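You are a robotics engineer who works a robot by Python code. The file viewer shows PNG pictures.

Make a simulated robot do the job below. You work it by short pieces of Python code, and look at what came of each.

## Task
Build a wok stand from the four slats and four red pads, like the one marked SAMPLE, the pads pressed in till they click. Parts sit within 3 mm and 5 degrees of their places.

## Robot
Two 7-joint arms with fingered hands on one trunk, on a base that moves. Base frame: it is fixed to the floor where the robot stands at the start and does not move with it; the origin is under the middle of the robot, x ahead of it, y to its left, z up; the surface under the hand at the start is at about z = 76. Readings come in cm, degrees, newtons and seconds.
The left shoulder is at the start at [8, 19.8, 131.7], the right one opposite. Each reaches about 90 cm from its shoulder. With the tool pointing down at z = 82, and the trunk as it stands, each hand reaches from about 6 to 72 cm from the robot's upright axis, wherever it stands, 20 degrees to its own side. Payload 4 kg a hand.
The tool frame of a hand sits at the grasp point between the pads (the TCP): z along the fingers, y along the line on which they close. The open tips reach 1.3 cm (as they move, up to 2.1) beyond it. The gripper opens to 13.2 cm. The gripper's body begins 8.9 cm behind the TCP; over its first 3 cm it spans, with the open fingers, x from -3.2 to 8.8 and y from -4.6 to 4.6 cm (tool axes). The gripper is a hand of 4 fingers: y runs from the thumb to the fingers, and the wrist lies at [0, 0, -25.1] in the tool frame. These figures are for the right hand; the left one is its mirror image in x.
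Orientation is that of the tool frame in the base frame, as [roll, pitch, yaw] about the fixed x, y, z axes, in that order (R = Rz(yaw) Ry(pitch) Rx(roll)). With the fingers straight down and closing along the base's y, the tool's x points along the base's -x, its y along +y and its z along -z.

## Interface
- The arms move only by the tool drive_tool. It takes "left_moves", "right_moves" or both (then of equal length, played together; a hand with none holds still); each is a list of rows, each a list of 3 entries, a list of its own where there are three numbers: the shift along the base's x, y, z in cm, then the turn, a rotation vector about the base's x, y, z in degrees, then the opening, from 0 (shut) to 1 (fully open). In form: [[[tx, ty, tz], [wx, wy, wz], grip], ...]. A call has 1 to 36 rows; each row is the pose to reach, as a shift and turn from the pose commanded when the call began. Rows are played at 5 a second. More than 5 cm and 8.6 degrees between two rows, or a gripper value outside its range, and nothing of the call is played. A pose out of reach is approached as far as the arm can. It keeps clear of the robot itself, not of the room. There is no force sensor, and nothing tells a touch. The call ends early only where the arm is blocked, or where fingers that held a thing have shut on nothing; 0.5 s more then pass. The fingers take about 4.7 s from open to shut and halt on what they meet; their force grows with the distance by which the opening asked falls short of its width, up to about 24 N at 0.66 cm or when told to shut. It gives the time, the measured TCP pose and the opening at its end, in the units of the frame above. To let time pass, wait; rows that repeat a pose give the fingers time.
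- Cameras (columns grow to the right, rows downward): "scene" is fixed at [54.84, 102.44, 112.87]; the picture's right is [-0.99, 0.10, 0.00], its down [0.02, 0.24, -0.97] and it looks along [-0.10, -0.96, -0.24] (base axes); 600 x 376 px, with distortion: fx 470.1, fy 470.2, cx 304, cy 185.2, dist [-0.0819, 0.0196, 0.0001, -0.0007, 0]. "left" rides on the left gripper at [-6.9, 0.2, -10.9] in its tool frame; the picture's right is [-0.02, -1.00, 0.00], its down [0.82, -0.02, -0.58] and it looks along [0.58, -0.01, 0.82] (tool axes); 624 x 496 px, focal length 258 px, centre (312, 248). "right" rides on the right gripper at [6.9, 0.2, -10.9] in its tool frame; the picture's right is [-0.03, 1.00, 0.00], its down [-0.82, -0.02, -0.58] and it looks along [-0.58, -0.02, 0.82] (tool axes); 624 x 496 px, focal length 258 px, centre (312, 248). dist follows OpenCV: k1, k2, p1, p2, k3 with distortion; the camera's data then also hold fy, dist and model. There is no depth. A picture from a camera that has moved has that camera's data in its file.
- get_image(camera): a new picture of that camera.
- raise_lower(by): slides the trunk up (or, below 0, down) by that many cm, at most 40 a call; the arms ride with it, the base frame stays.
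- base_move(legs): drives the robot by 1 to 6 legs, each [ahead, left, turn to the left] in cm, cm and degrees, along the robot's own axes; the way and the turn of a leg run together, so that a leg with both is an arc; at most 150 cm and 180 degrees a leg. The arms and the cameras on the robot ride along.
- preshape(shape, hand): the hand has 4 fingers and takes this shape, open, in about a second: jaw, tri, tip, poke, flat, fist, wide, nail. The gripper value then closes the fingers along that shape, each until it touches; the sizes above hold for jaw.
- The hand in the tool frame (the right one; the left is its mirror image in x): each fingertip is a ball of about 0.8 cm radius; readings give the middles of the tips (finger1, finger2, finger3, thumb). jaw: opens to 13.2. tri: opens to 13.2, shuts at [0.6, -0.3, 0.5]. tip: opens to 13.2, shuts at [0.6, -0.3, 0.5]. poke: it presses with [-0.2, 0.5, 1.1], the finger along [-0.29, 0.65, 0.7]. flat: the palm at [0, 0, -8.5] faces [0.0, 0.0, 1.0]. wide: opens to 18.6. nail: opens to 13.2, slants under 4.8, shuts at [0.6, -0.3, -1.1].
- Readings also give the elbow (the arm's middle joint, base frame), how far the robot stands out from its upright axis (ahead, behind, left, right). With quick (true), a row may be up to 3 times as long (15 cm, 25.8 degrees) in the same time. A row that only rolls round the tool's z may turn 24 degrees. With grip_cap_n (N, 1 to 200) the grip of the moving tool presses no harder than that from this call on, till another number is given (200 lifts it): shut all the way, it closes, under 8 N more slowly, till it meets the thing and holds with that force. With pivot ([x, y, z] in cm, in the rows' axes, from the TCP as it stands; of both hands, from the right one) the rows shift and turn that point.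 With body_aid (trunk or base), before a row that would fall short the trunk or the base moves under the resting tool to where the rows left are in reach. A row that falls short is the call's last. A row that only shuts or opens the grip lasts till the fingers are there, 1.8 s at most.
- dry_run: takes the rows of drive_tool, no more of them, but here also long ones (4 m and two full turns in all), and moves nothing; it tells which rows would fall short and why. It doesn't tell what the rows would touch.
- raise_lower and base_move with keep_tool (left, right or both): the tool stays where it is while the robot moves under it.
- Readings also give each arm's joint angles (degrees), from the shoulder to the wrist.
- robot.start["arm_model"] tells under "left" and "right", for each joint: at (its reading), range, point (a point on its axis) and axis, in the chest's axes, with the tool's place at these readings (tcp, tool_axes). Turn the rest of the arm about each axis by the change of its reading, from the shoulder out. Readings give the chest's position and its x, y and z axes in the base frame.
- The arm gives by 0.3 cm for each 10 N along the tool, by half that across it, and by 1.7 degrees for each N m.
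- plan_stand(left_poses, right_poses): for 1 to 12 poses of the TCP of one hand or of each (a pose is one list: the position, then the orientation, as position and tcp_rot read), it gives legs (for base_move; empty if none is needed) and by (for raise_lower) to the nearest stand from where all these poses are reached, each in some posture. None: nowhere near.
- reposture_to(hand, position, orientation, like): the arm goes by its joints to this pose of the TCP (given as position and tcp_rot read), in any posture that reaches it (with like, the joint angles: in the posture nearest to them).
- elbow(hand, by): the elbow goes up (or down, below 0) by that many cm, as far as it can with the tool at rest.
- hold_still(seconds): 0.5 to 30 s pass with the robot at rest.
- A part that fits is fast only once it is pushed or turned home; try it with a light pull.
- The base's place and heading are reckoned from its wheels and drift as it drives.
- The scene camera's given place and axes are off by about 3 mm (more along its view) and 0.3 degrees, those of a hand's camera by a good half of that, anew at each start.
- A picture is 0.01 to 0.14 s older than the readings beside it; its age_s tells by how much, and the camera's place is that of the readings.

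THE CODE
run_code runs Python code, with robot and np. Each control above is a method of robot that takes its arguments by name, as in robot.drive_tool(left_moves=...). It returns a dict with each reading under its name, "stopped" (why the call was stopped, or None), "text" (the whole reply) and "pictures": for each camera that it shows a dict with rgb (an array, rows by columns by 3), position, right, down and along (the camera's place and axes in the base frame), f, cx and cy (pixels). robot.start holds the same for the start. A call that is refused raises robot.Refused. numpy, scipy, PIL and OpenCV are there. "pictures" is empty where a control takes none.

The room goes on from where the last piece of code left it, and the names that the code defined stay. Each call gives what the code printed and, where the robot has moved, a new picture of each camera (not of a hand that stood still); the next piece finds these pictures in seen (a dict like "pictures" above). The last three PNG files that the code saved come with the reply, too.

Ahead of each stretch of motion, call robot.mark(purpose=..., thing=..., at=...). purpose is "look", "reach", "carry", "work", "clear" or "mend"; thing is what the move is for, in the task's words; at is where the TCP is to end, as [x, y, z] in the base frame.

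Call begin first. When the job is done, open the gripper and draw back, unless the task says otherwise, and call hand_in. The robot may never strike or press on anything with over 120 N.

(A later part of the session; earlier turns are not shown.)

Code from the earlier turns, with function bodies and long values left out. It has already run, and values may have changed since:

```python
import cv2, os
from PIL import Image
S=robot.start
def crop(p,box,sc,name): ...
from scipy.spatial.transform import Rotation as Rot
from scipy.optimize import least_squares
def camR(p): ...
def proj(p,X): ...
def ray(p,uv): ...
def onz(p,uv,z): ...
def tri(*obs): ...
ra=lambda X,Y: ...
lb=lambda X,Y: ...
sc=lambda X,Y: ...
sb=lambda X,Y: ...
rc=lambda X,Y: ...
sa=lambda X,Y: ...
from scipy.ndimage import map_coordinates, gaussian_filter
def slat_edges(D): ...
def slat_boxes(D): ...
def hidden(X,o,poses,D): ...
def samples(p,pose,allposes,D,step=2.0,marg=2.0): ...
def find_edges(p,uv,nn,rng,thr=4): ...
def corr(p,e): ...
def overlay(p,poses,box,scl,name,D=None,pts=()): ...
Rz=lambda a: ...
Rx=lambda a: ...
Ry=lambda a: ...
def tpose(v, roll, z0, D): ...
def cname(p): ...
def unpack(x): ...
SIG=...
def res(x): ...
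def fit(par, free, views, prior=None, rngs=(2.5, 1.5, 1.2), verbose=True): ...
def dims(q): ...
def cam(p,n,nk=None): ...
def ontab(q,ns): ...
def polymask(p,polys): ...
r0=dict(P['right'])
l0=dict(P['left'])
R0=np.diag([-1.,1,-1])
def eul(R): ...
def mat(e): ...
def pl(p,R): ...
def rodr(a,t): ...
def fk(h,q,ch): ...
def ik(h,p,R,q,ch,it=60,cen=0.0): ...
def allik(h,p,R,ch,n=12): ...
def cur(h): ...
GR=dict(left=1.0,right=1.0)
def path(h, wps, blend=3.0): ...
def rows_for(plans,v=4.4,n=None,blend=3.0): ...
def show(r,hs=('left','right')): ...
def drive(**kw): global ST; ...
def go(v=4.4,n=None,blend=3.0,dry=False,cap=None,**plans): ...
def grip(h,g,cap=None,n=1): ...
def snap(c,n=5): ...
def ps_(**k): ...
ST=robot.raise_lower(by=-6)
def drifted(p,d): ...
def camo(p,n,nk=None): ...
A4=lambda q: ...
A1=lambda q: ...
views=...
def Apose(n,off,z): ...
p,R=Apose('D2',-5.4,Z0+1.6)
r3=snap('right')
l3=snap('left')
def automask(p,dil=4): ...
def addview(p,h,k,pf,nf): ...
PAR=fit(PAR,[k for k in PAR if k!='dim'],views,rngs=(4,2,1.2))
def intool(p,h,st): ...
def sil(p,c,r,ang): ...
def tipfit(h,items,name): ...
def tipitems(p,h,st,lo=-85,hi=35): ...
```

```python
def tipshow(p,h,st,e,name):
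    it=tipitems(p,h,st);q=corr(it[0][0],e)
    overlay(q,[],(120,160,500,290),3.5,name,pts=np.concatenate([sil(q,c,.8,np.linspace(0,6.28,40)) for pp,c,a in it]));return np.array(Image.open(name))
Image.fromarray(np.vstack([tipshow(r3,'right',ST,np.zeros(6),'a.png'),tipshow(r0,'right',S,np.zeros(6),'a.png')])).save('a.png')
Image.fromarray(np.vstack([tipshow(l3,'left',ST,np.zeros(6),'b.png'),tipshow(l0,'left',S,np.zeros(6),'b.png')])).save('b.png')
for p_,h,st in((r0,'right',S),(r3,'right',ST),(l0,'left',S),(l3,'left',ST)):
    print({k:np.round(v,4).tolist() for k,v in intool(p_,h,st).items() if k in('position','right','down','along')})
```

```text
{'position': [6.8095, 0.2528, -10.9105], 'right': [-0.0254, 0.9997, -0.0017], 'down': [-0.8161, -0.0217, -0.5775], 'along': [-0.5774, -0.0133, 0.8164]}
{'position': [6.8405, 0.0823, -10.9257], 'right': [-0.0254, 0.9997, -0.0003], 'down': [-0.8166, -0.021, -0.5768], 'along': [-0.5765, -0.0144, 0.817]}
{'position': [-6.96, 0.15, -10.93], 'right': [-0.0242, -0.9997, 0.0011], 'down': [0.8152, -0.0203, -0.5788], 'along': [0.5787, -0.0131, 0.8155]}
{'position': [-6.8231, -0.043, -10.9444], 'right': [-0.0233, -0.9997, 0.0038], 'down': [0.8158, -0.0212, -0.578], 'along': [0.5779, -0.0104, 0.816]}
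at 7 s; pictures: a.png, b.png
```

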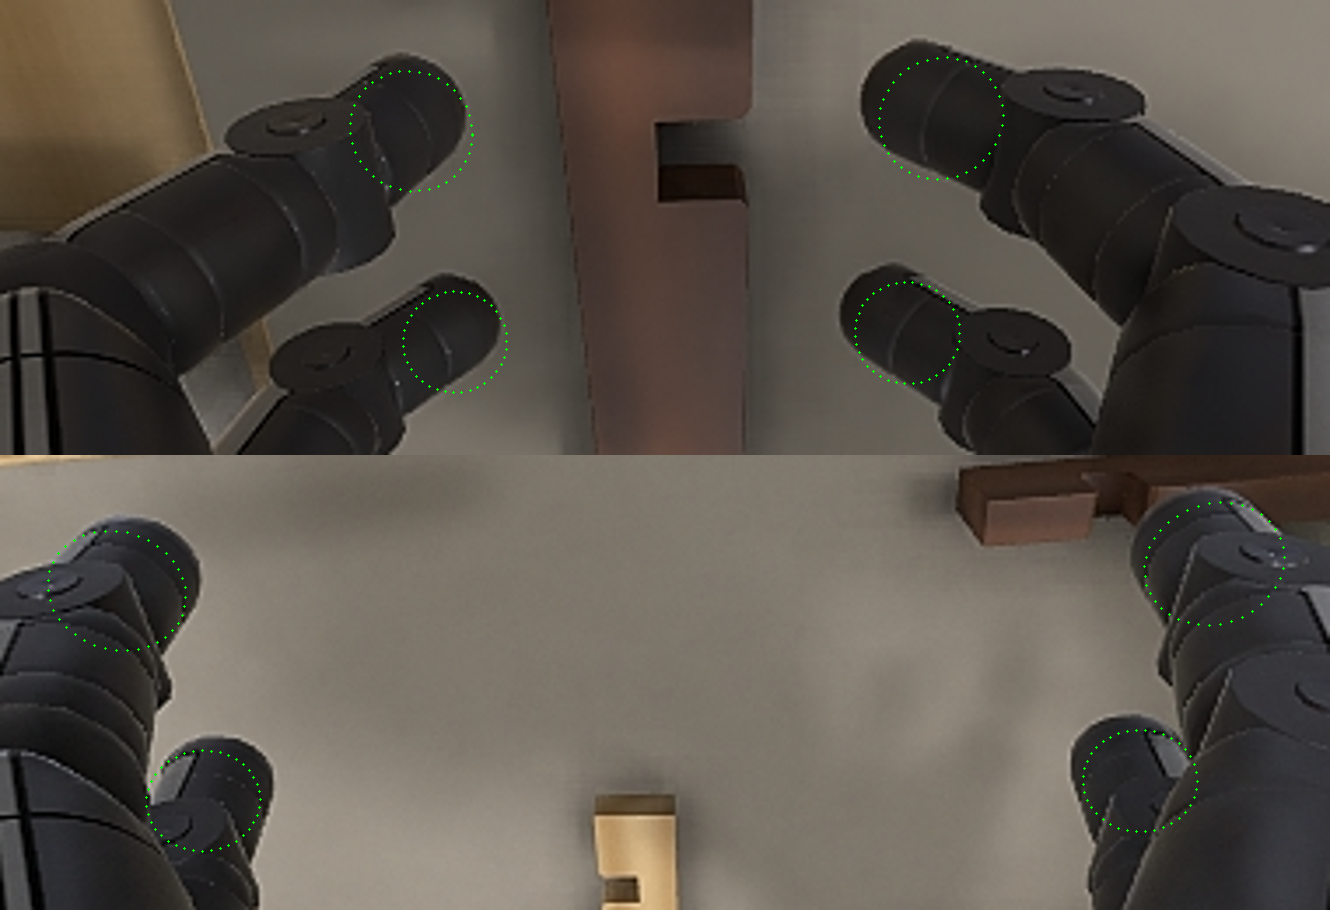

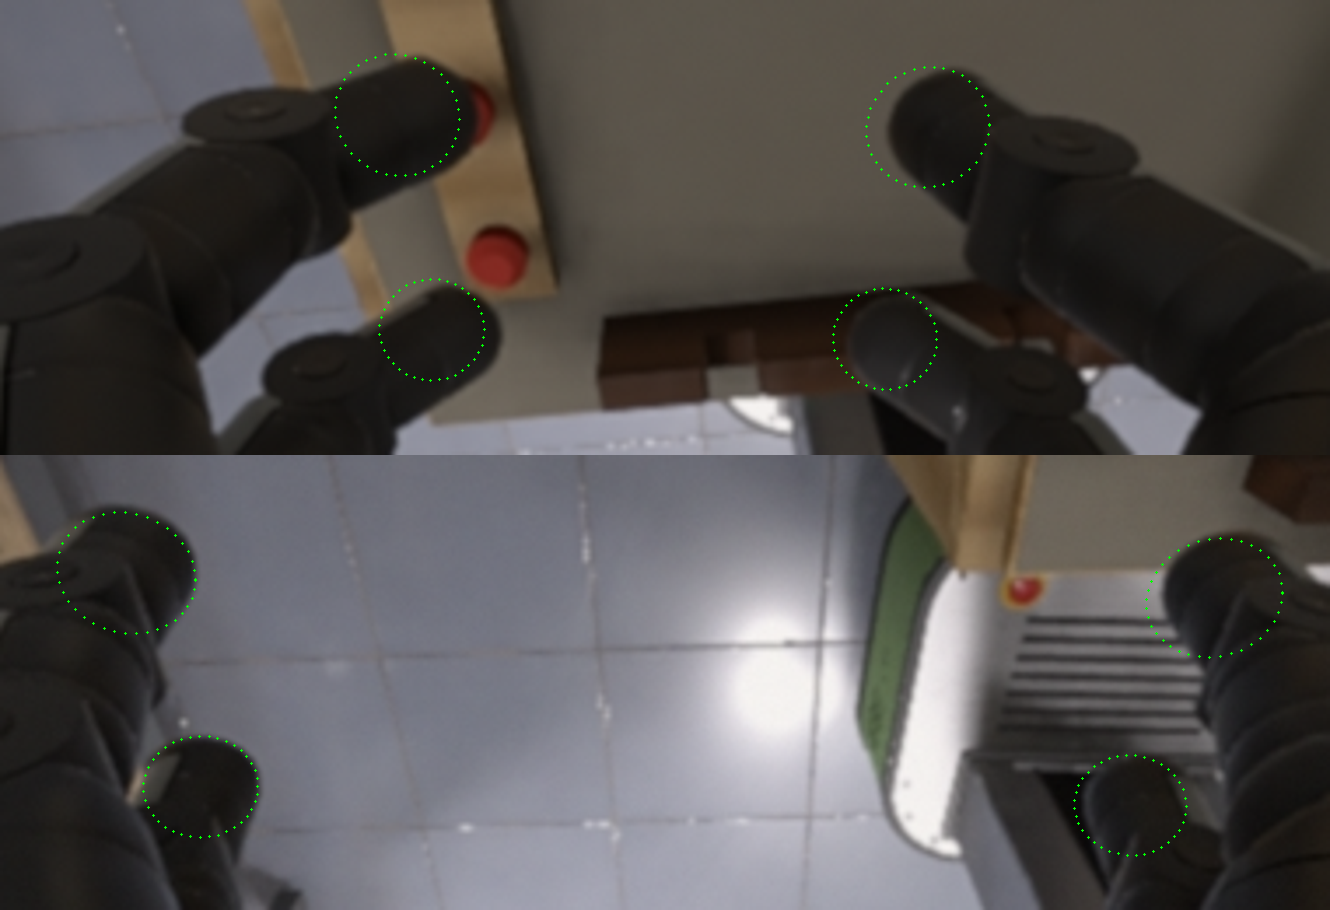

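```python
NOM=dict(right=dict(position=np.array([6.9,.18,-10.92]),right=np.array([-.025,.9997,-.001]),down=np.array([-.816,-.021,-.5775]),along=np.array([-.5775,-.014,.8164])),
left=dict(position=np.array([-6.9,.18,-10.92]),right=np.array([-.024,-.9997,.002]),down=np.array([.8156,-.021,-.578]),along=np.array([.578,-.012,.816])))
def intool(p,h,st=None):
    q=dict(p);q.update(NOM[h]);return q
xr,trr=tipfit('right',tipitems(r3,'right',ST)+tipitems(r0,'right',S,-100,0),'a.png')
xl,trl=tipfit('left',tipitems(l3,'left',ST)+tipitems(l0,'left',S,-100,0),'b.png')
print([robot.get_image(camera='right')['pictures']['right']['position'] for i in range(3)], robot.get_image(camera='right').keys())
```

```text
right [0.07, 0.355, -0.338, 0.083, 0.012, 0.014, 0.797] 0.2586025221544237
left [-0.141, 0.013, 0.151, 0.062, 0.275, 0.129, 0.803] 0.29552952274392474
[array([ 73.52, -32.7 ,  94.49]), array([ 73.52, -32.7 ,  94.49]), array([ 73.52, -32.7 ,  94.49])] dict_keys(['stopped', 'text', 'taken', 'pictures'])
at 7 s; pictures: a.png, b.png
```

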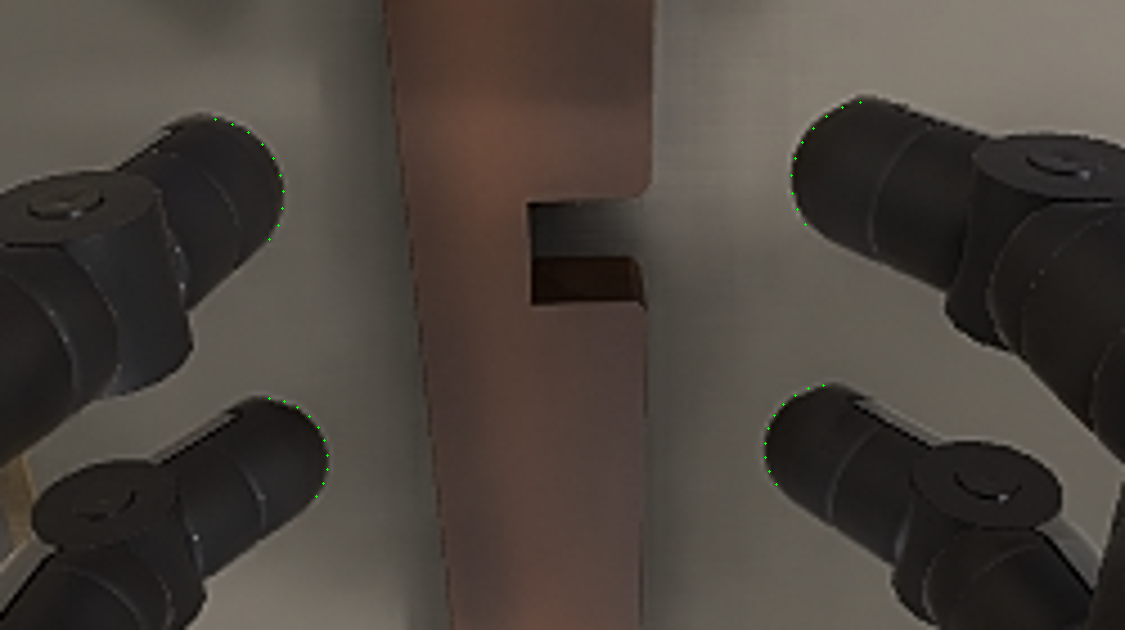

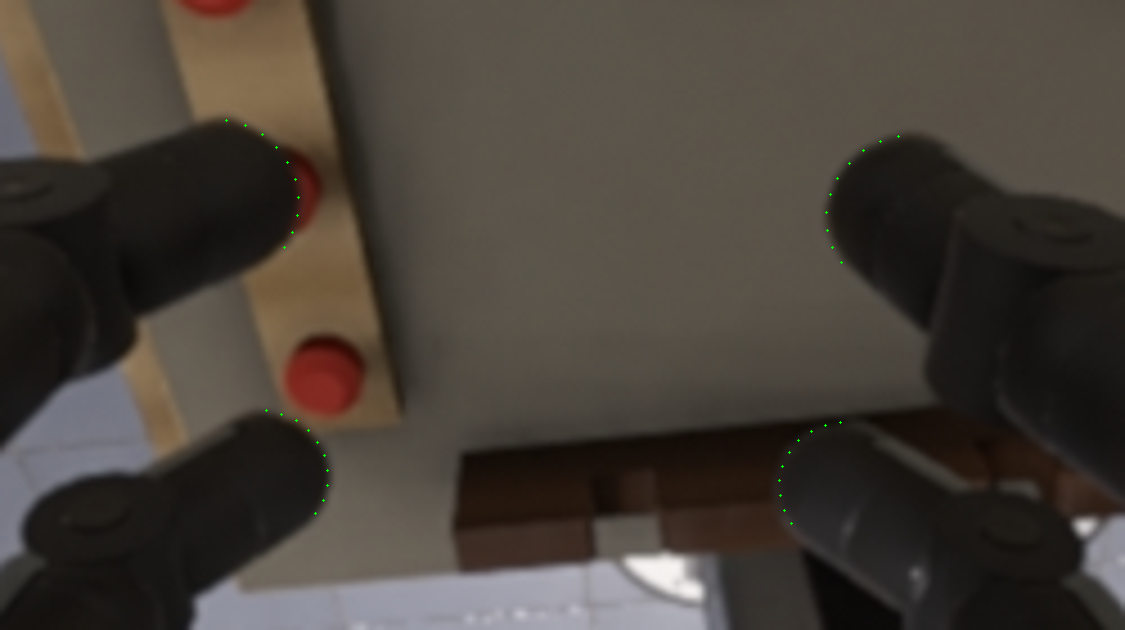

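```python
def linprior(tr,x):
    J=np.array([(tr(x[:6]+1e-3*np.eye(6)[i],x[6])-tr(x[:6],x[6]))/1e-3 for i in range(6)]).T/1.2
    w,U=np.linalg.eigh(J.T@J);W=np.sqrt(np.maximum(w,0))[:,None]*U.T;x6=x[:6].copy();return lambda e:W@(e-x6)
TP=dict(right=linprior(trr,xr),left=linprior(trl,xl))
tipprior=lambda q:np.r_[TP['right'](q['right']),TP['left'](q['left'])]
old={h:PAR[h].copy() for h in('left','right')}
PAR['right']=xr[:6].copy();PAR['left']=xl[:6].copy()
for k in PAR:
    if k.startswith('n_'): h='right' if k[2]=='r' else 'left';PAR[k]=PAR[k]+old[h]-PAR[h]
pts=[('D2',(-1,-1,-1),(297,108)),('D2',(-1,-1,1),(542,100)),('D2',(1,-1,-1),(382,907)),('D2',(1,-1,1),(524,904)),('L1',(1,1,1),(265,1013)),('L1',(1,-1,1),(272,966))]
def rr(e):
    c=corr(r3,PAR['right']+e);out=[]
    for n,sg,(X,Y_) in pts:
        R_,c_=ontab(PAR,[n])[0];out+=list(proj(c,c_+R_@(np.array(sg)*[9.5,.8,1.8]))[0]-[200+X/4,110+Y_/4])
    return np.r_[out,e/.5]
o=least_squares(rr,np.zeros(6));print(o.x,o.fun);PAR['n_r3']=o.x
PAR=fit(PAR,[k for k in PAR if k!='dim'],views,prior=tipprior,rngs=(2.5,));Z0=PAR['z0'][0]
print({k:v for k,v in PAR.items() if k.startswith('n_')})
overlay(views[-2][0](PAR),A4(PAR),(200,110,430,390),4,'a.png')
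```

```text
[ 0.28 -0.35  0.13  0.19 -0.17  0.44] [ 0.19 -0.14  0.25  0.1  -0.58 -0.01 -0.51 -0.06  0.19  0.56  0.3  -0.59  0.56 -0.69  0.26  0.38 -0.35  0.87]
n,med px [(279, 0.17), (537, 0.17), (145, 0.45), (659, 0.2), (648, 0.23), (88, 0.43), (77, 0.46), (435, 0.28), (165, 0.37)]
z0 [77.23] +- [0.03]
D1 [42.726 18.712 93.487] +- [0.032 0.026 0.061]
D2 [ 72.381 -19.789  96.494] +- [0.028 0.029 0.082]
L1 [66.642 -3.283  0.011] +- [0.027 0.027 0.087]
L2 [69.121 14.418 94.5  ] +- [0.04  0.028 0.144]
scene [ 0.431 -0.072 -0.256  0.013  0.034 -0.064] +- [0.156 0.117 0.143 0.071 0.088 0.088]
right [ 0.019  0.301 -0.324 -0.13   0.177  0.039] +- [0.018 0.017 0.024 0.057 0.058 0.052]
left [-0.03   0.002  0.123  0.009 -0.16  -0.022] +- [0.022 0.027 0.024 0.105 0.073 0.055]
drift [-0.05  -0.095  0.088] +- [0.042 0.073 0.072]
{'n_r0': array([-0.04,  0.  , -0.01, -0.07, -0.13,  0.05]), 'n_r1': array([-0.01,  0.02,  0.02, -0.11, -0.04, -0.1 ]), 'n_r2': array([-0.03,  0.02, -0.05,  0.03,  0.07, -0.03]), 'n_l0': array([-0.03, -0.01, -0.  ,  0.05, -0.06, -0.11]), 'n_l1': array([-0.  ,  0.  ,  0.  ,  0.  , -0.01, -0.  ]), 'n_l2': array([-0.  ,  0.02,  0.  , -0.06, -0.02,  0.06]), 'n_r3': array([ 0.03, -0.07,  0.06,  0.16,  0.05,  0.07]), 'n_l3': array([-0.06, -0.  , -0.03,  0.02, -0.15, -0.05])}
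at 7 s; pictures: a.png
```

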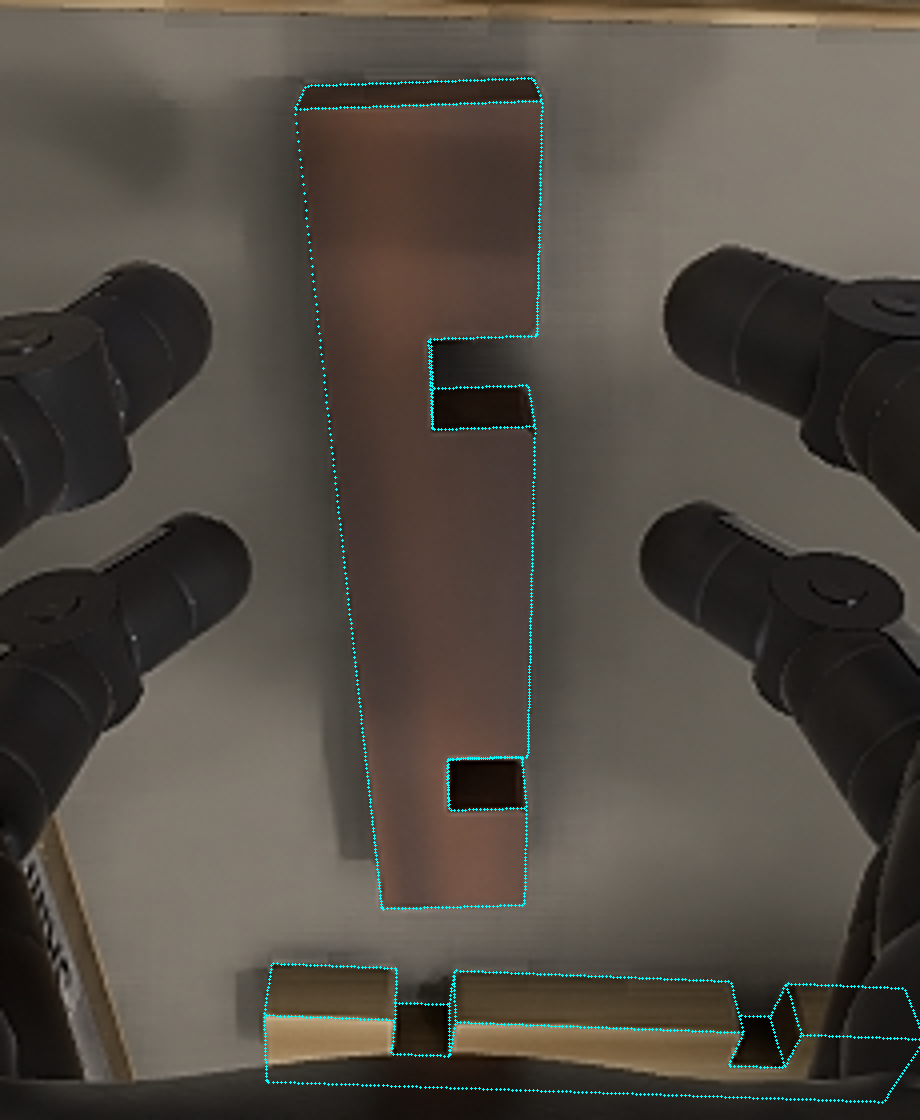

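```python
NS=np.array([.06,.06,.06,.08,.08,.08])
for k in PAR:
    if k.startswith('n_'): SIG[k]=NS
def addview(p,h,k,pf,nf):
    PAR['n_'+k]=np.zeros(6);SIG['n_'+k]=NS;views.append((cam(p,h,'n_'+k),pf,.4 if h=='right' else .6,nf))
PAR=fit(PAR,list(PAR),views,prior=tipprior,rngs=(2,1.3));Z0=PAR['z0'][0];DIM=dims(PAR)
print({k:v for k,v in PAR.items() if k.startswith('n_')})
def tcp_from_cam(c,h):
    t=corr(intool(c,h),PAR[h]);R=camR(c).T@camR(t);return c['position']-R@t['position'],R
a,b=tcp_from_cam(views[-2][0](PAR),'right');print(a,eul(b),cur('right')[0])
a,b=tcp_from_cam(corr(r3,PAR['right']),'right');print(a,eul(b))
```

```text
n,med px [(269, 0.17), (531, 0.14), (137, 0.35), (651, 0.19), (633, 0.2), (78, 0.32), (76, 0.28), (431, 0.23), (157, 0.29)]
dim [18.891  3.537  1.58   4.979  1.702  1.796] +- [0.024 0.011 0.005 0.007 0.008 0.008]
z0 [77.393] +- [0.046]
D1 [42.797 18.609 93.411] +- [0.043 0.041 0.069]
D2 [ 72.258 -19.77   96.496] +- [0.045 0.045 0.092]
L1 [66.571 -3.342 -0.053] +- [0.039 0.039 0.093]
L2 [69.091 14.285 94.457] +- [0.049 0.045 0.147]
scene [ 0.456 -0.136  0.17   0.017  0.037 -0.005] +- [0.161 0.12  0.171 0.071 0.091 0.087]
right [ 0.037  0.29  -0.315 -0.194  0.122  0.058] +- [0.019 0.017 0.025 0.059 0.063 0.056]
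left [-0.063 -0.005  0.136 -0.015 -0.013  0.026] +- [0.024 0.028 0.024 0.113 0.083 0.057]
drift [ 0.009 -0.081  0.007] +- [0.063 0.087 0.076]
{'n_r0': array([-0.03,  0.  , -0.  , -0.05, -0.07,  0.03]), 'n_r1': array([-0.03,  0.06,  0.04, -0.07, -0.05, -0.07]), 'n_r2': array([-0.07,  0.07, -0.05,  0.06,  0.06,  0.01]), 'n_l0': array([-0.03, -0.02, -0.01,  0.01, -0.03, -0.06]), 'n_l1': array([ 0.  , -0.01, -0.01,  0.01,  0.01, -0.01]), 'n_l2': array([-0.02,  0.04,  0.01, -0.03, -0.02,  0.03]), 'n_r3': array([ 0.11, -0.04,  0.14, -0.01,  0.09,  0.05]), 'n_l3': array([-0.05, -0.01, -0.06,  0.01, -0.02, -0.02])}
[ 72.76 -25.74  83.47] [179.62   0.25 -83.81] [ 72.8  -25.84  83.6 ]
[ 72.9  -25.78  83.6 ] [179.73   0.24 -83.82]
at 7 s; pictures: none, as the robot has not moved
```

```python
Z0=77.3
p,R=Apose('D2',-5.3,78.8)
go(right=[(p,R,.38)],v=2.5)
grip('right',0)
print(ST['right_fingertips'])
r4=automask(snap('right'))
```

```text
t 8.6 stopped None chest [9.37, 2.02, 125.45]
right [72.92, -25.01, 78.88] [179.9, -0.3, -83.4] open 5.07 q [7.2, 34.7, 19.1, 41.9, 39.4, -117.8, -154.3]
t 10.9 stopped None chest [9.35, 2.04, 125.44]
right [72.78, -24.91, 78.95] [179.8, -0.3, -83.3] open 3.15 q [7.2, 34.7, 19.1, 41.9, 39.4, -117.9, -154.2]
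[[1.76, 2.35, 0.37], [-1.76, 2.24, 0.51], [-1.81, -2.22, 0.58], [1.89, -2.19, 0.53]]
at 11 s; pictures: scene, right
```

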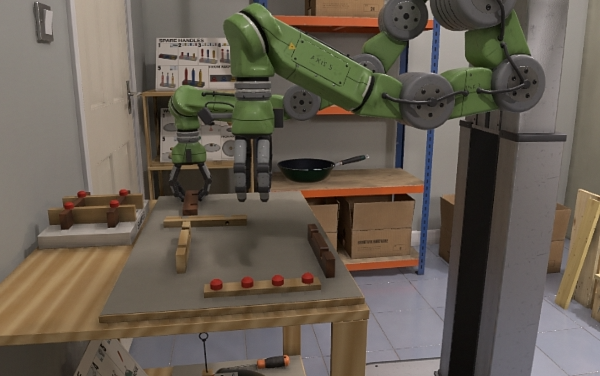

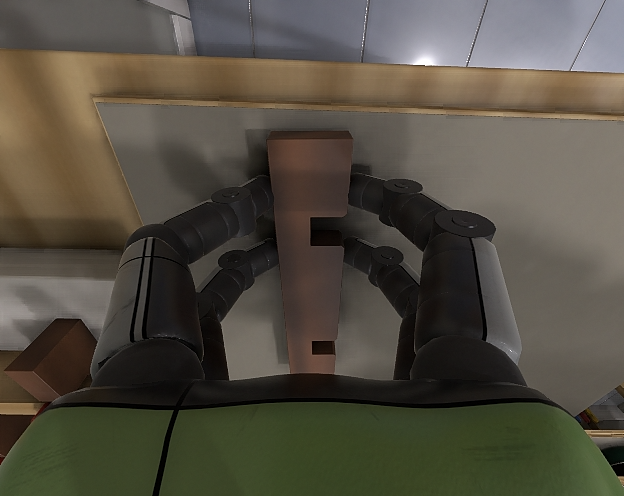

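```python
def tcam(p,h): return corr(intool(p,h),PAR[h])
def pert(po,e): return po[0]@Rot.from_rotvec(np.radians(e[3:])).as_matrix(),po[1]+po[0]@e[:3]
def comp(h,po):
    p,R=cur(h);return R@po[0],p+R@po[1]
def inhand(p,h,po,name='a.png',rngs=(6,3,1.5),sig=(.3,.3,.3,3,3,3),box=(200,30,430,400)):
    c=tcam(p,h);q=fit(dict(dim=PAR['dim'],e=np.zeros(6)),['e'],[(lambda q:c,lambda q:[pert(po,q['e'])],.5,1)],prior=lambda q:q['e']/np.array(sig),rngs=rngs)
    po=pert(po,q['e']);overlay(c,[po],box,3,name);return po
Rs,cs_=tpose(PAR['D2'],-90,Z0,DIM);p,R=cur('right')
IH=inhand(r4,'right',(R.T@Rs,R.T@(cs_-p)));print(IH)
HR=(np.array([52,3,91.]),Rz(-10)@Rx(45)@R0)
def Bpose(sl,off,up=1,depth=.6):
    Rs,c=sl;Ru=Rs if up>0 else Rs@Rx(180)
    return c+Ru@np.array([off,0,1.78-depth]),Ru@R0
pb,Rb=Bpose((HR[1]@IH[0],HR[0]+HR[1]@IH[1]),1.3);print(pb,eul(Rb))
go(right=[(p+[0,0,7],R,0),(HR[0],HR[1],0)],left=[(pb-Rb[:,2]*6,Rb,.3)],dry=True,blend=5)
go(right=[(p+[0,0,7],R,0),(HR[0],HR[1],0)],left=[(pb-Rb[:,2]*6,Rb,.3),(pb,Rb,.3)],dry=True,blend=5)
```

```text
n,med px [(291, 0.22)]
e [-0.071 -0.249  0.013 -0.287  0.802  0.156] +- [0.011 0.018 0.006 0.479 0.051 0.135]
(array([[-1.  , -0.  , -0.02],
       [-0.02, -0.01,  1.  ],
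       [-0.  ,  1.  ,  0.01]]), array([-5.1 , -0.07,  0.58]))
[58.53  3.05 91.35] [-134.51   -0.61  169.18]
18 rows: every row is in reach
left fingertips at the last pose, as now bent (base frame): [[61.5, 9.0, 92.7], [58.0, 9.7, 92.8], [57.1, 4.8, 97.7], [60.6, 4.1, 97.8]]
right fingertips at the last pose, as now bent (base frame): [[50.5, 5.2, 92.0], [54.1, 4.6, 92.0], [53.5, 1.4, 88.7], [49.9, 2.1, 88.8]]
18 rows: every row is in reach
left fingertips at the last pose, as now bent (base frame): [[60.7, 4.8, 88.5], [57.1, 5.5, 88.5], [56.2, 0.6, 93.5], [59.7, -0.1, 93.6]]
right fingertips at the last pose, as now bent (base frame): [[50.5, 5.2, 92.0], [54.1, 4.6, 92.0], [53.5, 1.4, 88.7], [49.9, 2.1, 88.8]]
at 11 s; pictures: scene, a.png
```

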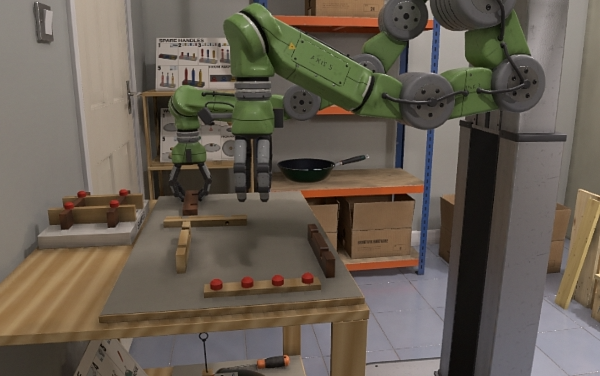

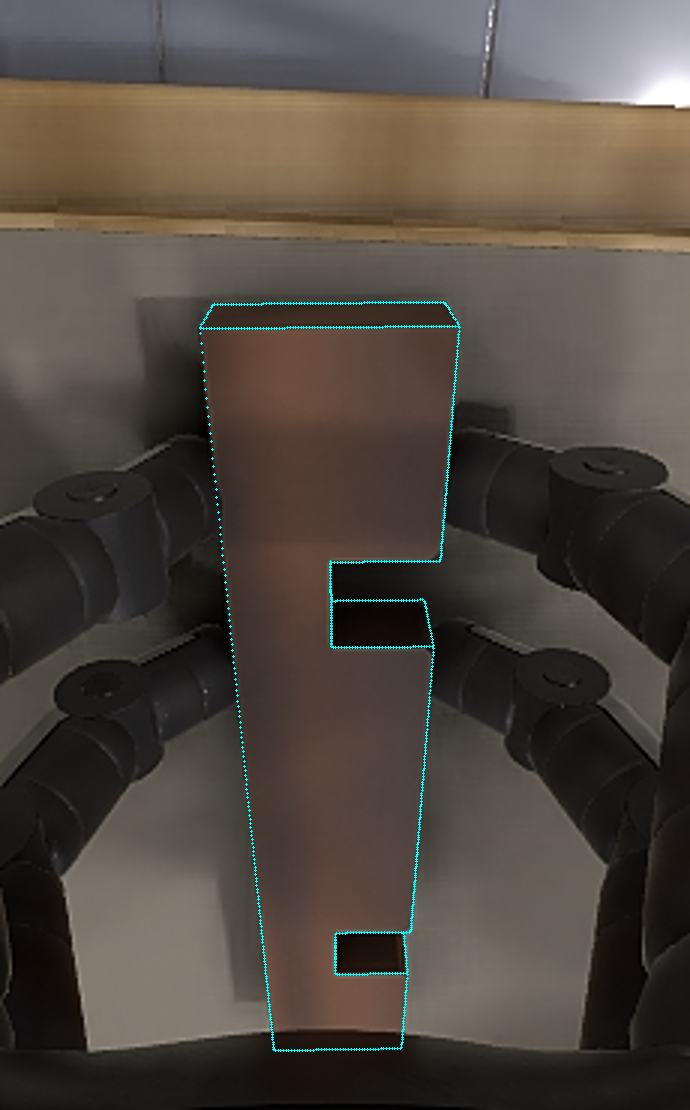

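```python
robot.mark(purpose='carry',thing='dark slat, to the left hand to turn it on edge',at=HR[0].tolist())
go(right=[(p+[0,0,7],R,0),(HR[0],HR[1],0)],left=[(pb-Rb[:,2]*6,Rb,.3)],blend=5)
r5=automask(snap('right'));l5=automask(snap('left'))
IH=inhand(r5,'right',IH,rngs=(4,2,1.5));print(IH)
overlay(corr(l5,PAR['left']),[comp('right',IH)],(180,80,460,380),3.5,'b.png')
```

```text
t 15.1 stopped None chest [9.37, 2.08, 125.31]
left [59.46, 7.23, 95.55] [-134.5, -1.0, 168.7] open 3.87 q [3.8, -5.4, 83.5, 27.3, 106.4, -146.2, 150.2]
right [51.9, 3.03, 90.67] [135.2, -0.3, 170.1] open 3.22 q [-5.9, -51.6, 96.3, 57.8, 76.7, -106.9, -36.0]
n,med px [(279, 0.19)]
e [-0.009  0.006 -0.035 -0.846  0.331  0.1  ] +- [0.011 0.02  0.008 0.718 0.051 0.142]
(array([[-1.  , -0.  , -0.02],
       [-0.02, -0.02,  1.  ],
       [-0.  ,  1.  ,  0.02]]), array([-5.09, -0.11,  0.59]))
at 15 s; pictures: scene, right, left, a.png, b.png
```

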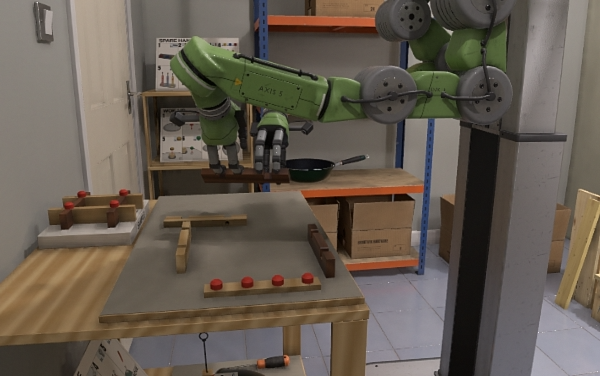

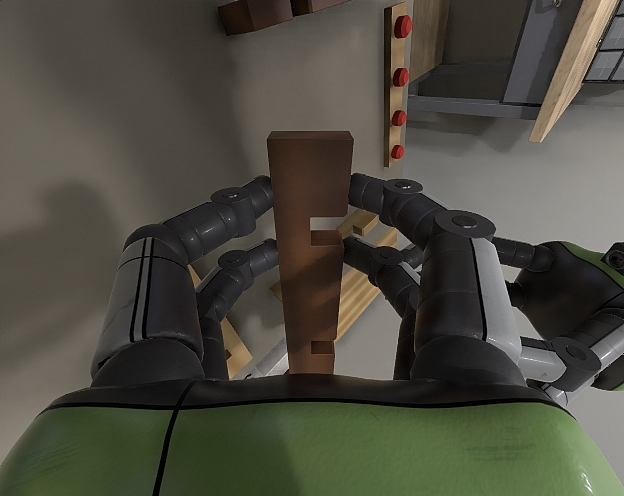

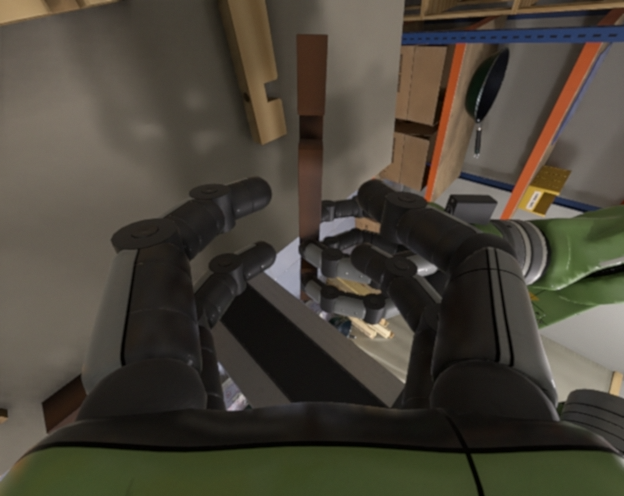

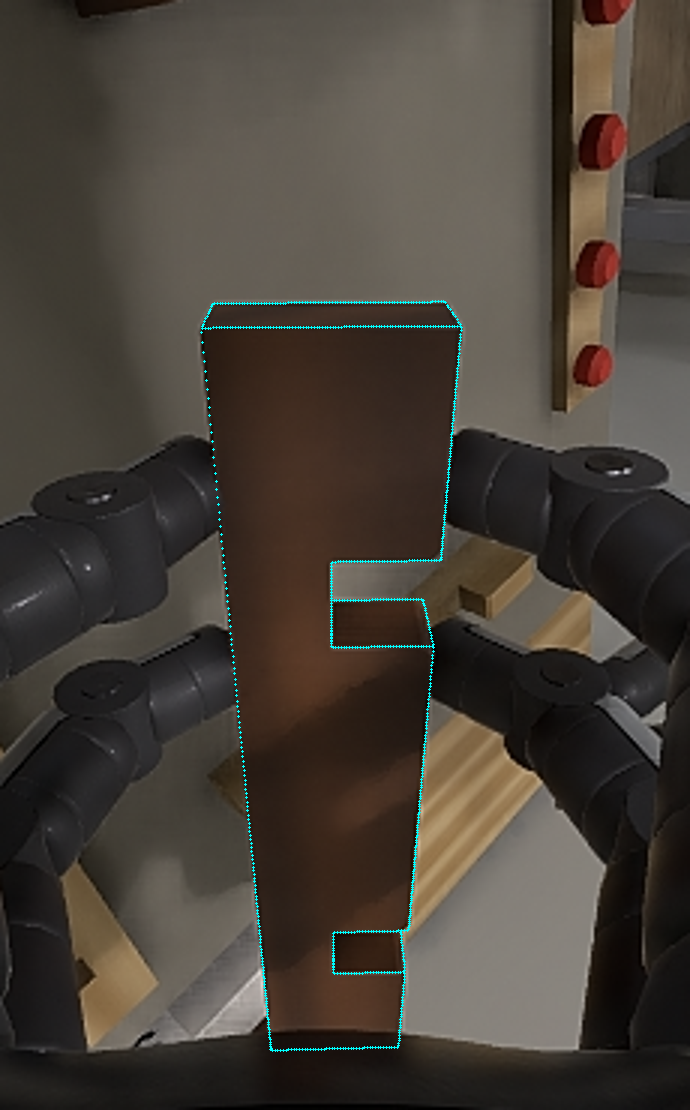

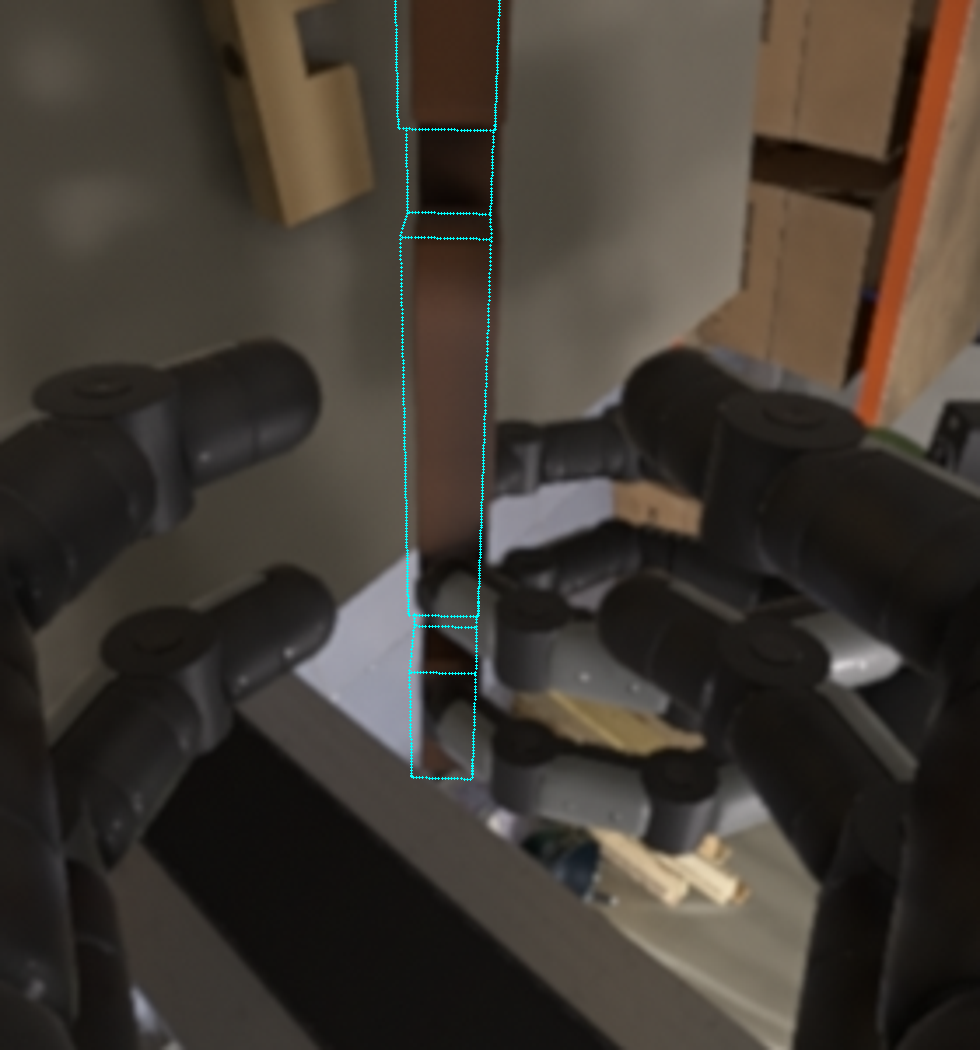

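```python
def rel(h,po):
    p,R=cur(h);return R.T@po[0],R.T@(po[1]-p)
sl=rel('left',comp('right',IH));sl=(sl[0],sl[1]+[0,-.2,0])
sl=inhand(l5,'left',sl,sig=(.3,.3,.3,.7,.7,.7),rngs=(5,3,1.5));print(sl)
pb,Rb=Bpose(comp('left',sl),1.3);print(pb,eul(Rb))
assert np.linalg.norm(pb-[58.5,3.05,91.2])<.8
robot.mark(purpose='reach',thing='dark slat in the right hand',at=pb.tolist())
go(left=[(pb,Rb,.24)],v=2.5)
l6=automask(snap('left'));sl=inhand(l6,'left',rel('left',(Rb@R0,pb-(Rb@R0)@[1.3,0,1.18])),'b.png',sig=(.3,.3,.3,.7,.7,.7));print(sl)
```

```text
n,med px [(219, 0.21)]
e [0.02  0.129 0.083 0.4   1.113 0.103] +- [0.01  0.012 0.034 0.407 0.261 0.073]
(array([[-1.  ,  0.01, -0.02],
       [ 0.01,  1.  ,  0.01],
       [ 0.02,  0.01, -1.  ]]), array([1.4 , 0.2 , 7.38]))
[58.46  3.06 91.03] [-133.84   -2.05  168.38]
t 16.6 stopped None chest [9.32, 2.0, 125.32]
left [58.34, 3.11, 90.87] [-134.0, -1.7, 168.5] open 3.16 q [-1.3, -8.5, 78.7, 30.6, 96.8, -134.1, 141.7]
n,med px [(262, 0.27)]
e [-0.085  0.109 -0.307  0.434 -0.307 -0.118] +- [0.005 0.008 0.016 0.288 0.121 0.059]
(array([[-1.,  0., -0.],
       [ 0.,  1., -0.],
       [ 0., -0., -1.]]), array([ 1.27, -0.03,  1.38]))
at 17 s; pictures: scene, left, a.png, b.png
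```

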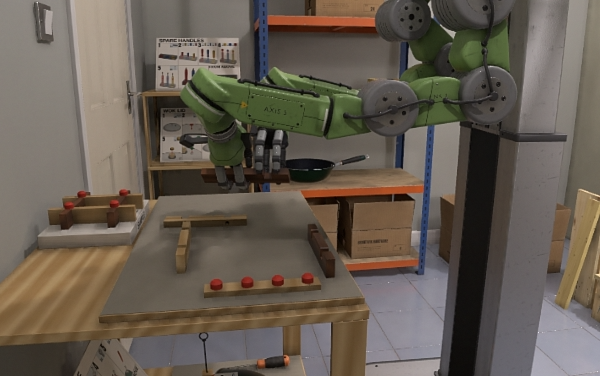

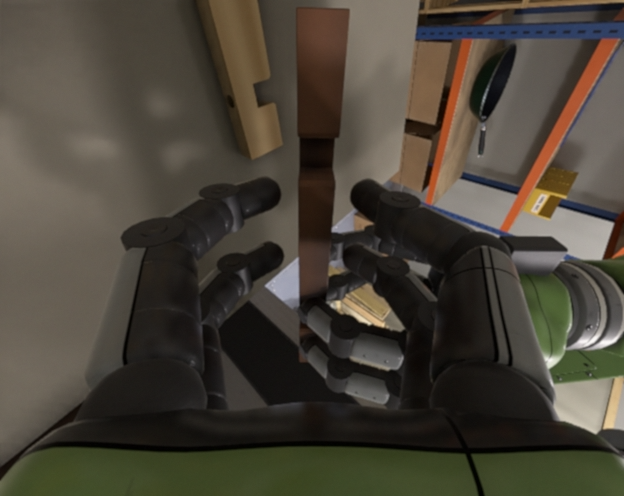

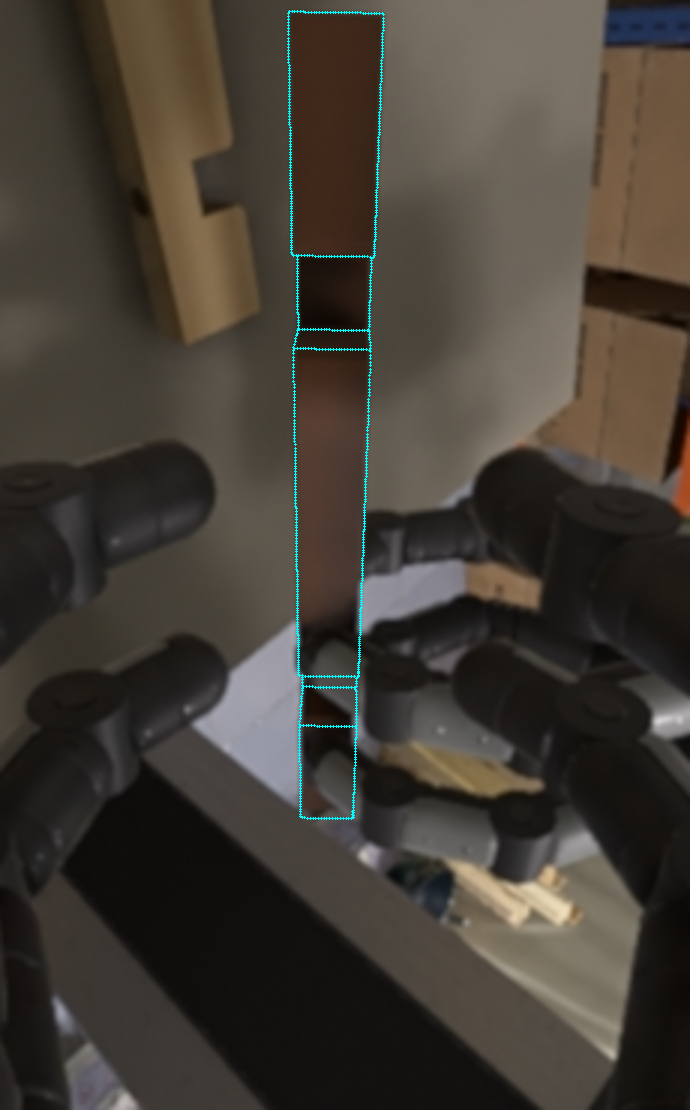

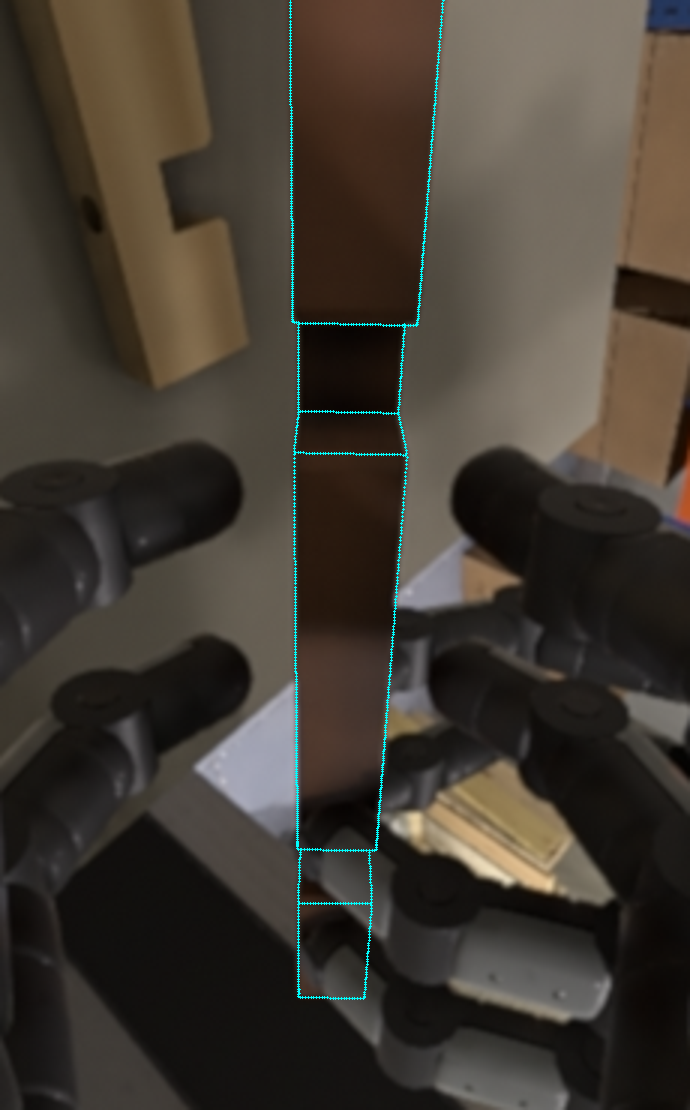

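```python
grip('left',0)
assert 1.0<ST['left_opening']<1.8
robot.mark(purpose='clear',thing='dark slat, handed to the left hand',at=list(ST['right_position']))
grip('right',.4)
l7=automask(snap('left'));IL=inhand(l7,'left',sl,'b.png',sig=(.3,.3,.3,.7,.7,.7),rngs=(4,2,1.5));print(IL)
def go2(plans,delay={},v=4.4,blend=3.0,dry=False,cap=None):
    kw={}
    for h,w in plans.items():
        vv=v[h] if isinstance(v,dict) else v
        kw[h+'_moves']=[[[0,0,0],[0,0,0],GR[h]]]*delay.get(h,0)+rows_for({h:w},vv,None,blend)[h+'_moves']
    n=max(map(len,kw.values()))
    for k in kw: kw[k]=kw[k]+[kw[k][-1]]*(n-len(kw[k]))
    if dry: print(n,'rows:',robot.dry_run(**kw)['text']);return kw
    if cap: kw['grip_cap_n']=cap
    return drive(**kw)
def toolfor(po,ih):
    R=po[0]@ih[0].T;return po[1]-R@ih[1],R
Z0=77.35
R1,c1=tpose(PAR['D1'],0,Z0,DIM)
D2goal=(R1@Rz(180),c1-R1[:,1]*10.0);pd,Rd=toolfor(D2goal,IL);print(D2goal[1],pd,eul(Rd))
pr,Rr=cur('right');pa,Ra=Apose('L1',-5.3,78.85)
plans=dict(right=[(pr-Rr[:,2]*7,Rr,.4),(pa+[0,0,5],Ra,.4)],left=[(pd+[0,0,4],Rd,0),(pd+[0,0,1.5],Rd,0)])
kw=go2(plans,delay=dict(left=2),v=dict(left=4.4,right=2.4),dry=True)
```

```text
t 17.9 stopped None chest [9.33, 2.0, 125.32]
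left [58.34, 3.09, 90.86] [-134.0, -1.7, 168.5] open 1.07 q [-1.4, -8.5, 78.7, 30.7, 96.7, -134.0, 141.7]
t 19.2 stopped None chest [9.32, 2.0, 125.32]
right [51.91, 3.01, 90.69] [135.3, -0.3, 169.9] open 5.3 q [-5.9, -51.3, 95.5, 58.8, 76.8, -107.2, -35.2]
n,med px [(269, 0.27)]
e [ 0.025  0.083  0.127 -0.426 -0.902  0.666] +- [0.005 0.008 0.016 0.292 0.127 0.052]
(array([[-1.  ,  0.01,  0.02],
       [ 0.01,  1.  ,  0.  ],
       [-0.02,  0.  , -1.  ]]), array([1.24, 0.05, 1.26]))
[52.78 19.2  79.12] [52.78 17.94 80.36] [179.86  -0.88  92.7 ]
16 rows: every row is in reach
left fingertips at the last pose, as now bent (base frame): [[54.3, 16.2, 81.5], [54.0, 19.8, 81.6], [51.5, 19.7, 81.7], [51.7, 16.1, 81.5]]
right fingertips at the last pose, as now bent (base frame): [[59.5, 0.0, 83.4], [63.1, 0.0, 83.4], [63.1, -6.8, 83.4], [59.5, -6.8, 83.4]]
at 19 s; pictures: scene, right, left, b.png
```

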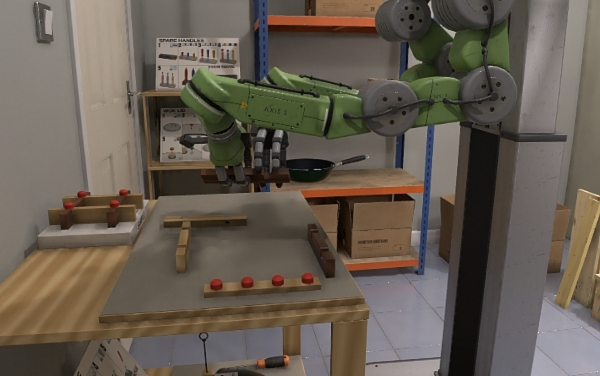

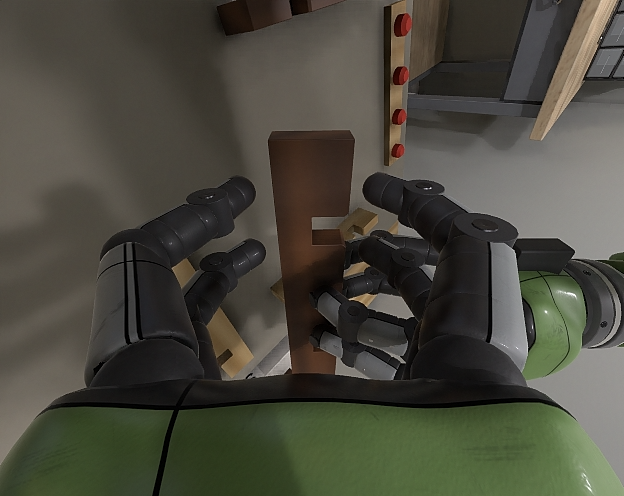

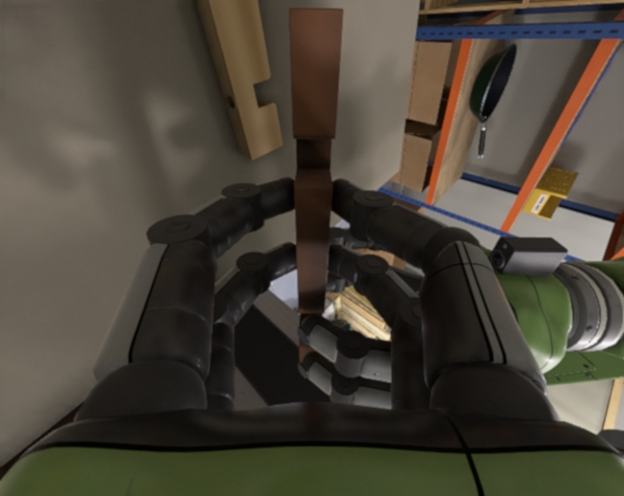

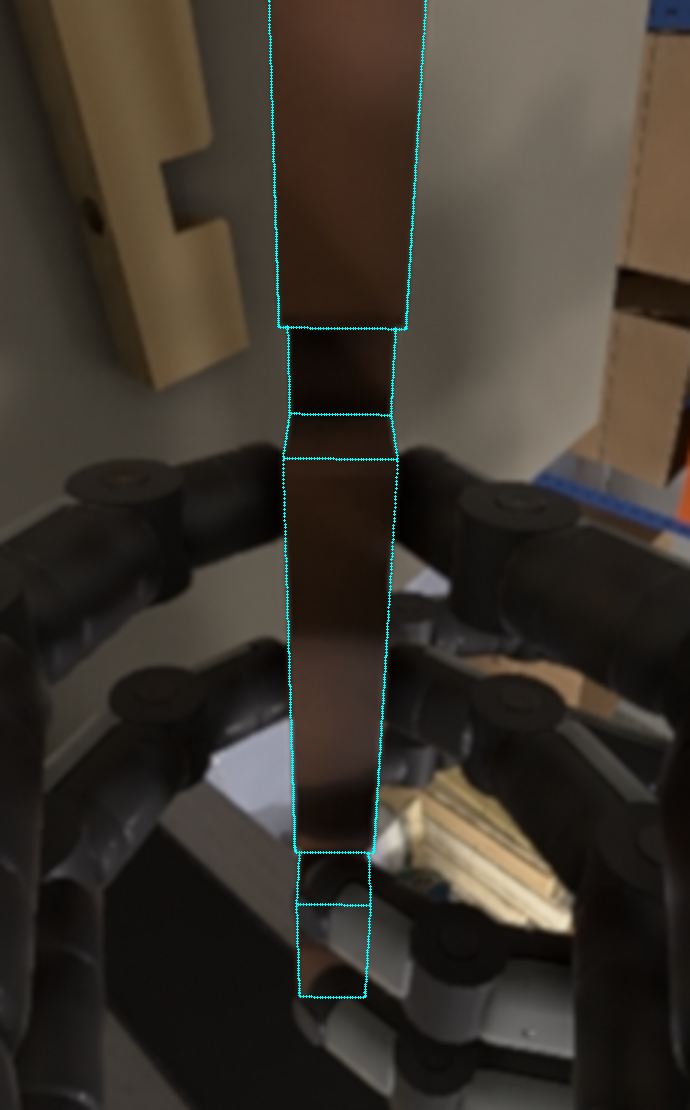

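```python
robot.mark(purpose='carry',thing='dark slat, beside the other dark slat',at=pd.tolist())
go2(plans,delay=dict(left=3),v=dict(left=4.4,right=2.2))
l8=automask(snap('left'));r8=automask(snap('right'));s8=snap('scene')
IL=inhand(l8,'left',IL,'b.png',sig=(.3,.3,.3,.7,.7,.7),rngs=(3,1.5));print(IL)
ps=ontab(PAR,['D1','L1','L2'])+[comp('left',IL)]
overlay(corr(l8,PAR['left']),ps,(250,0,624,400),2.8,'a.png')
overlay(corr(r8,PAR['right']),ps,(200,0,624,400),2.5,'b.png')
overlay(camo(s8,'scene')(PAR),ps,(220,200,350,300),8,'c.png')
```

```text
t 23.1 stopped None chest [9.4, 2.14, 124.98]
left [52.73, 17.93, 82.03] [179.9, -0.9, 92.8] open 1.03 q [-7.0, -29.3, 71.6, 67.2, 53.8, -141.1, 64.2]
right [61.34, -3.37, 83.77] [-180.0, 0.0, -179.8] open 5.31 q [-18.1, -4.5, 75.9, 30.5, 45.4, -127.5, -26.7]
n,med px [(262, 0.39)]
e [-0.007 -0.004  0.001 -0.084  0.103  0.013] +- [0.006 0.008 0.016 0.289 0.138 0.041]
(array([[-1.  ,  0.01,  0.01],
       [ 0.01,  1.  ,  0.  ],
       [-0.01,  0.  , -1.  ]]), array([1.25, 0.05, 1.26]))
at 23 s; pictures: scene, right, left, a.png, b.png, c.png
```

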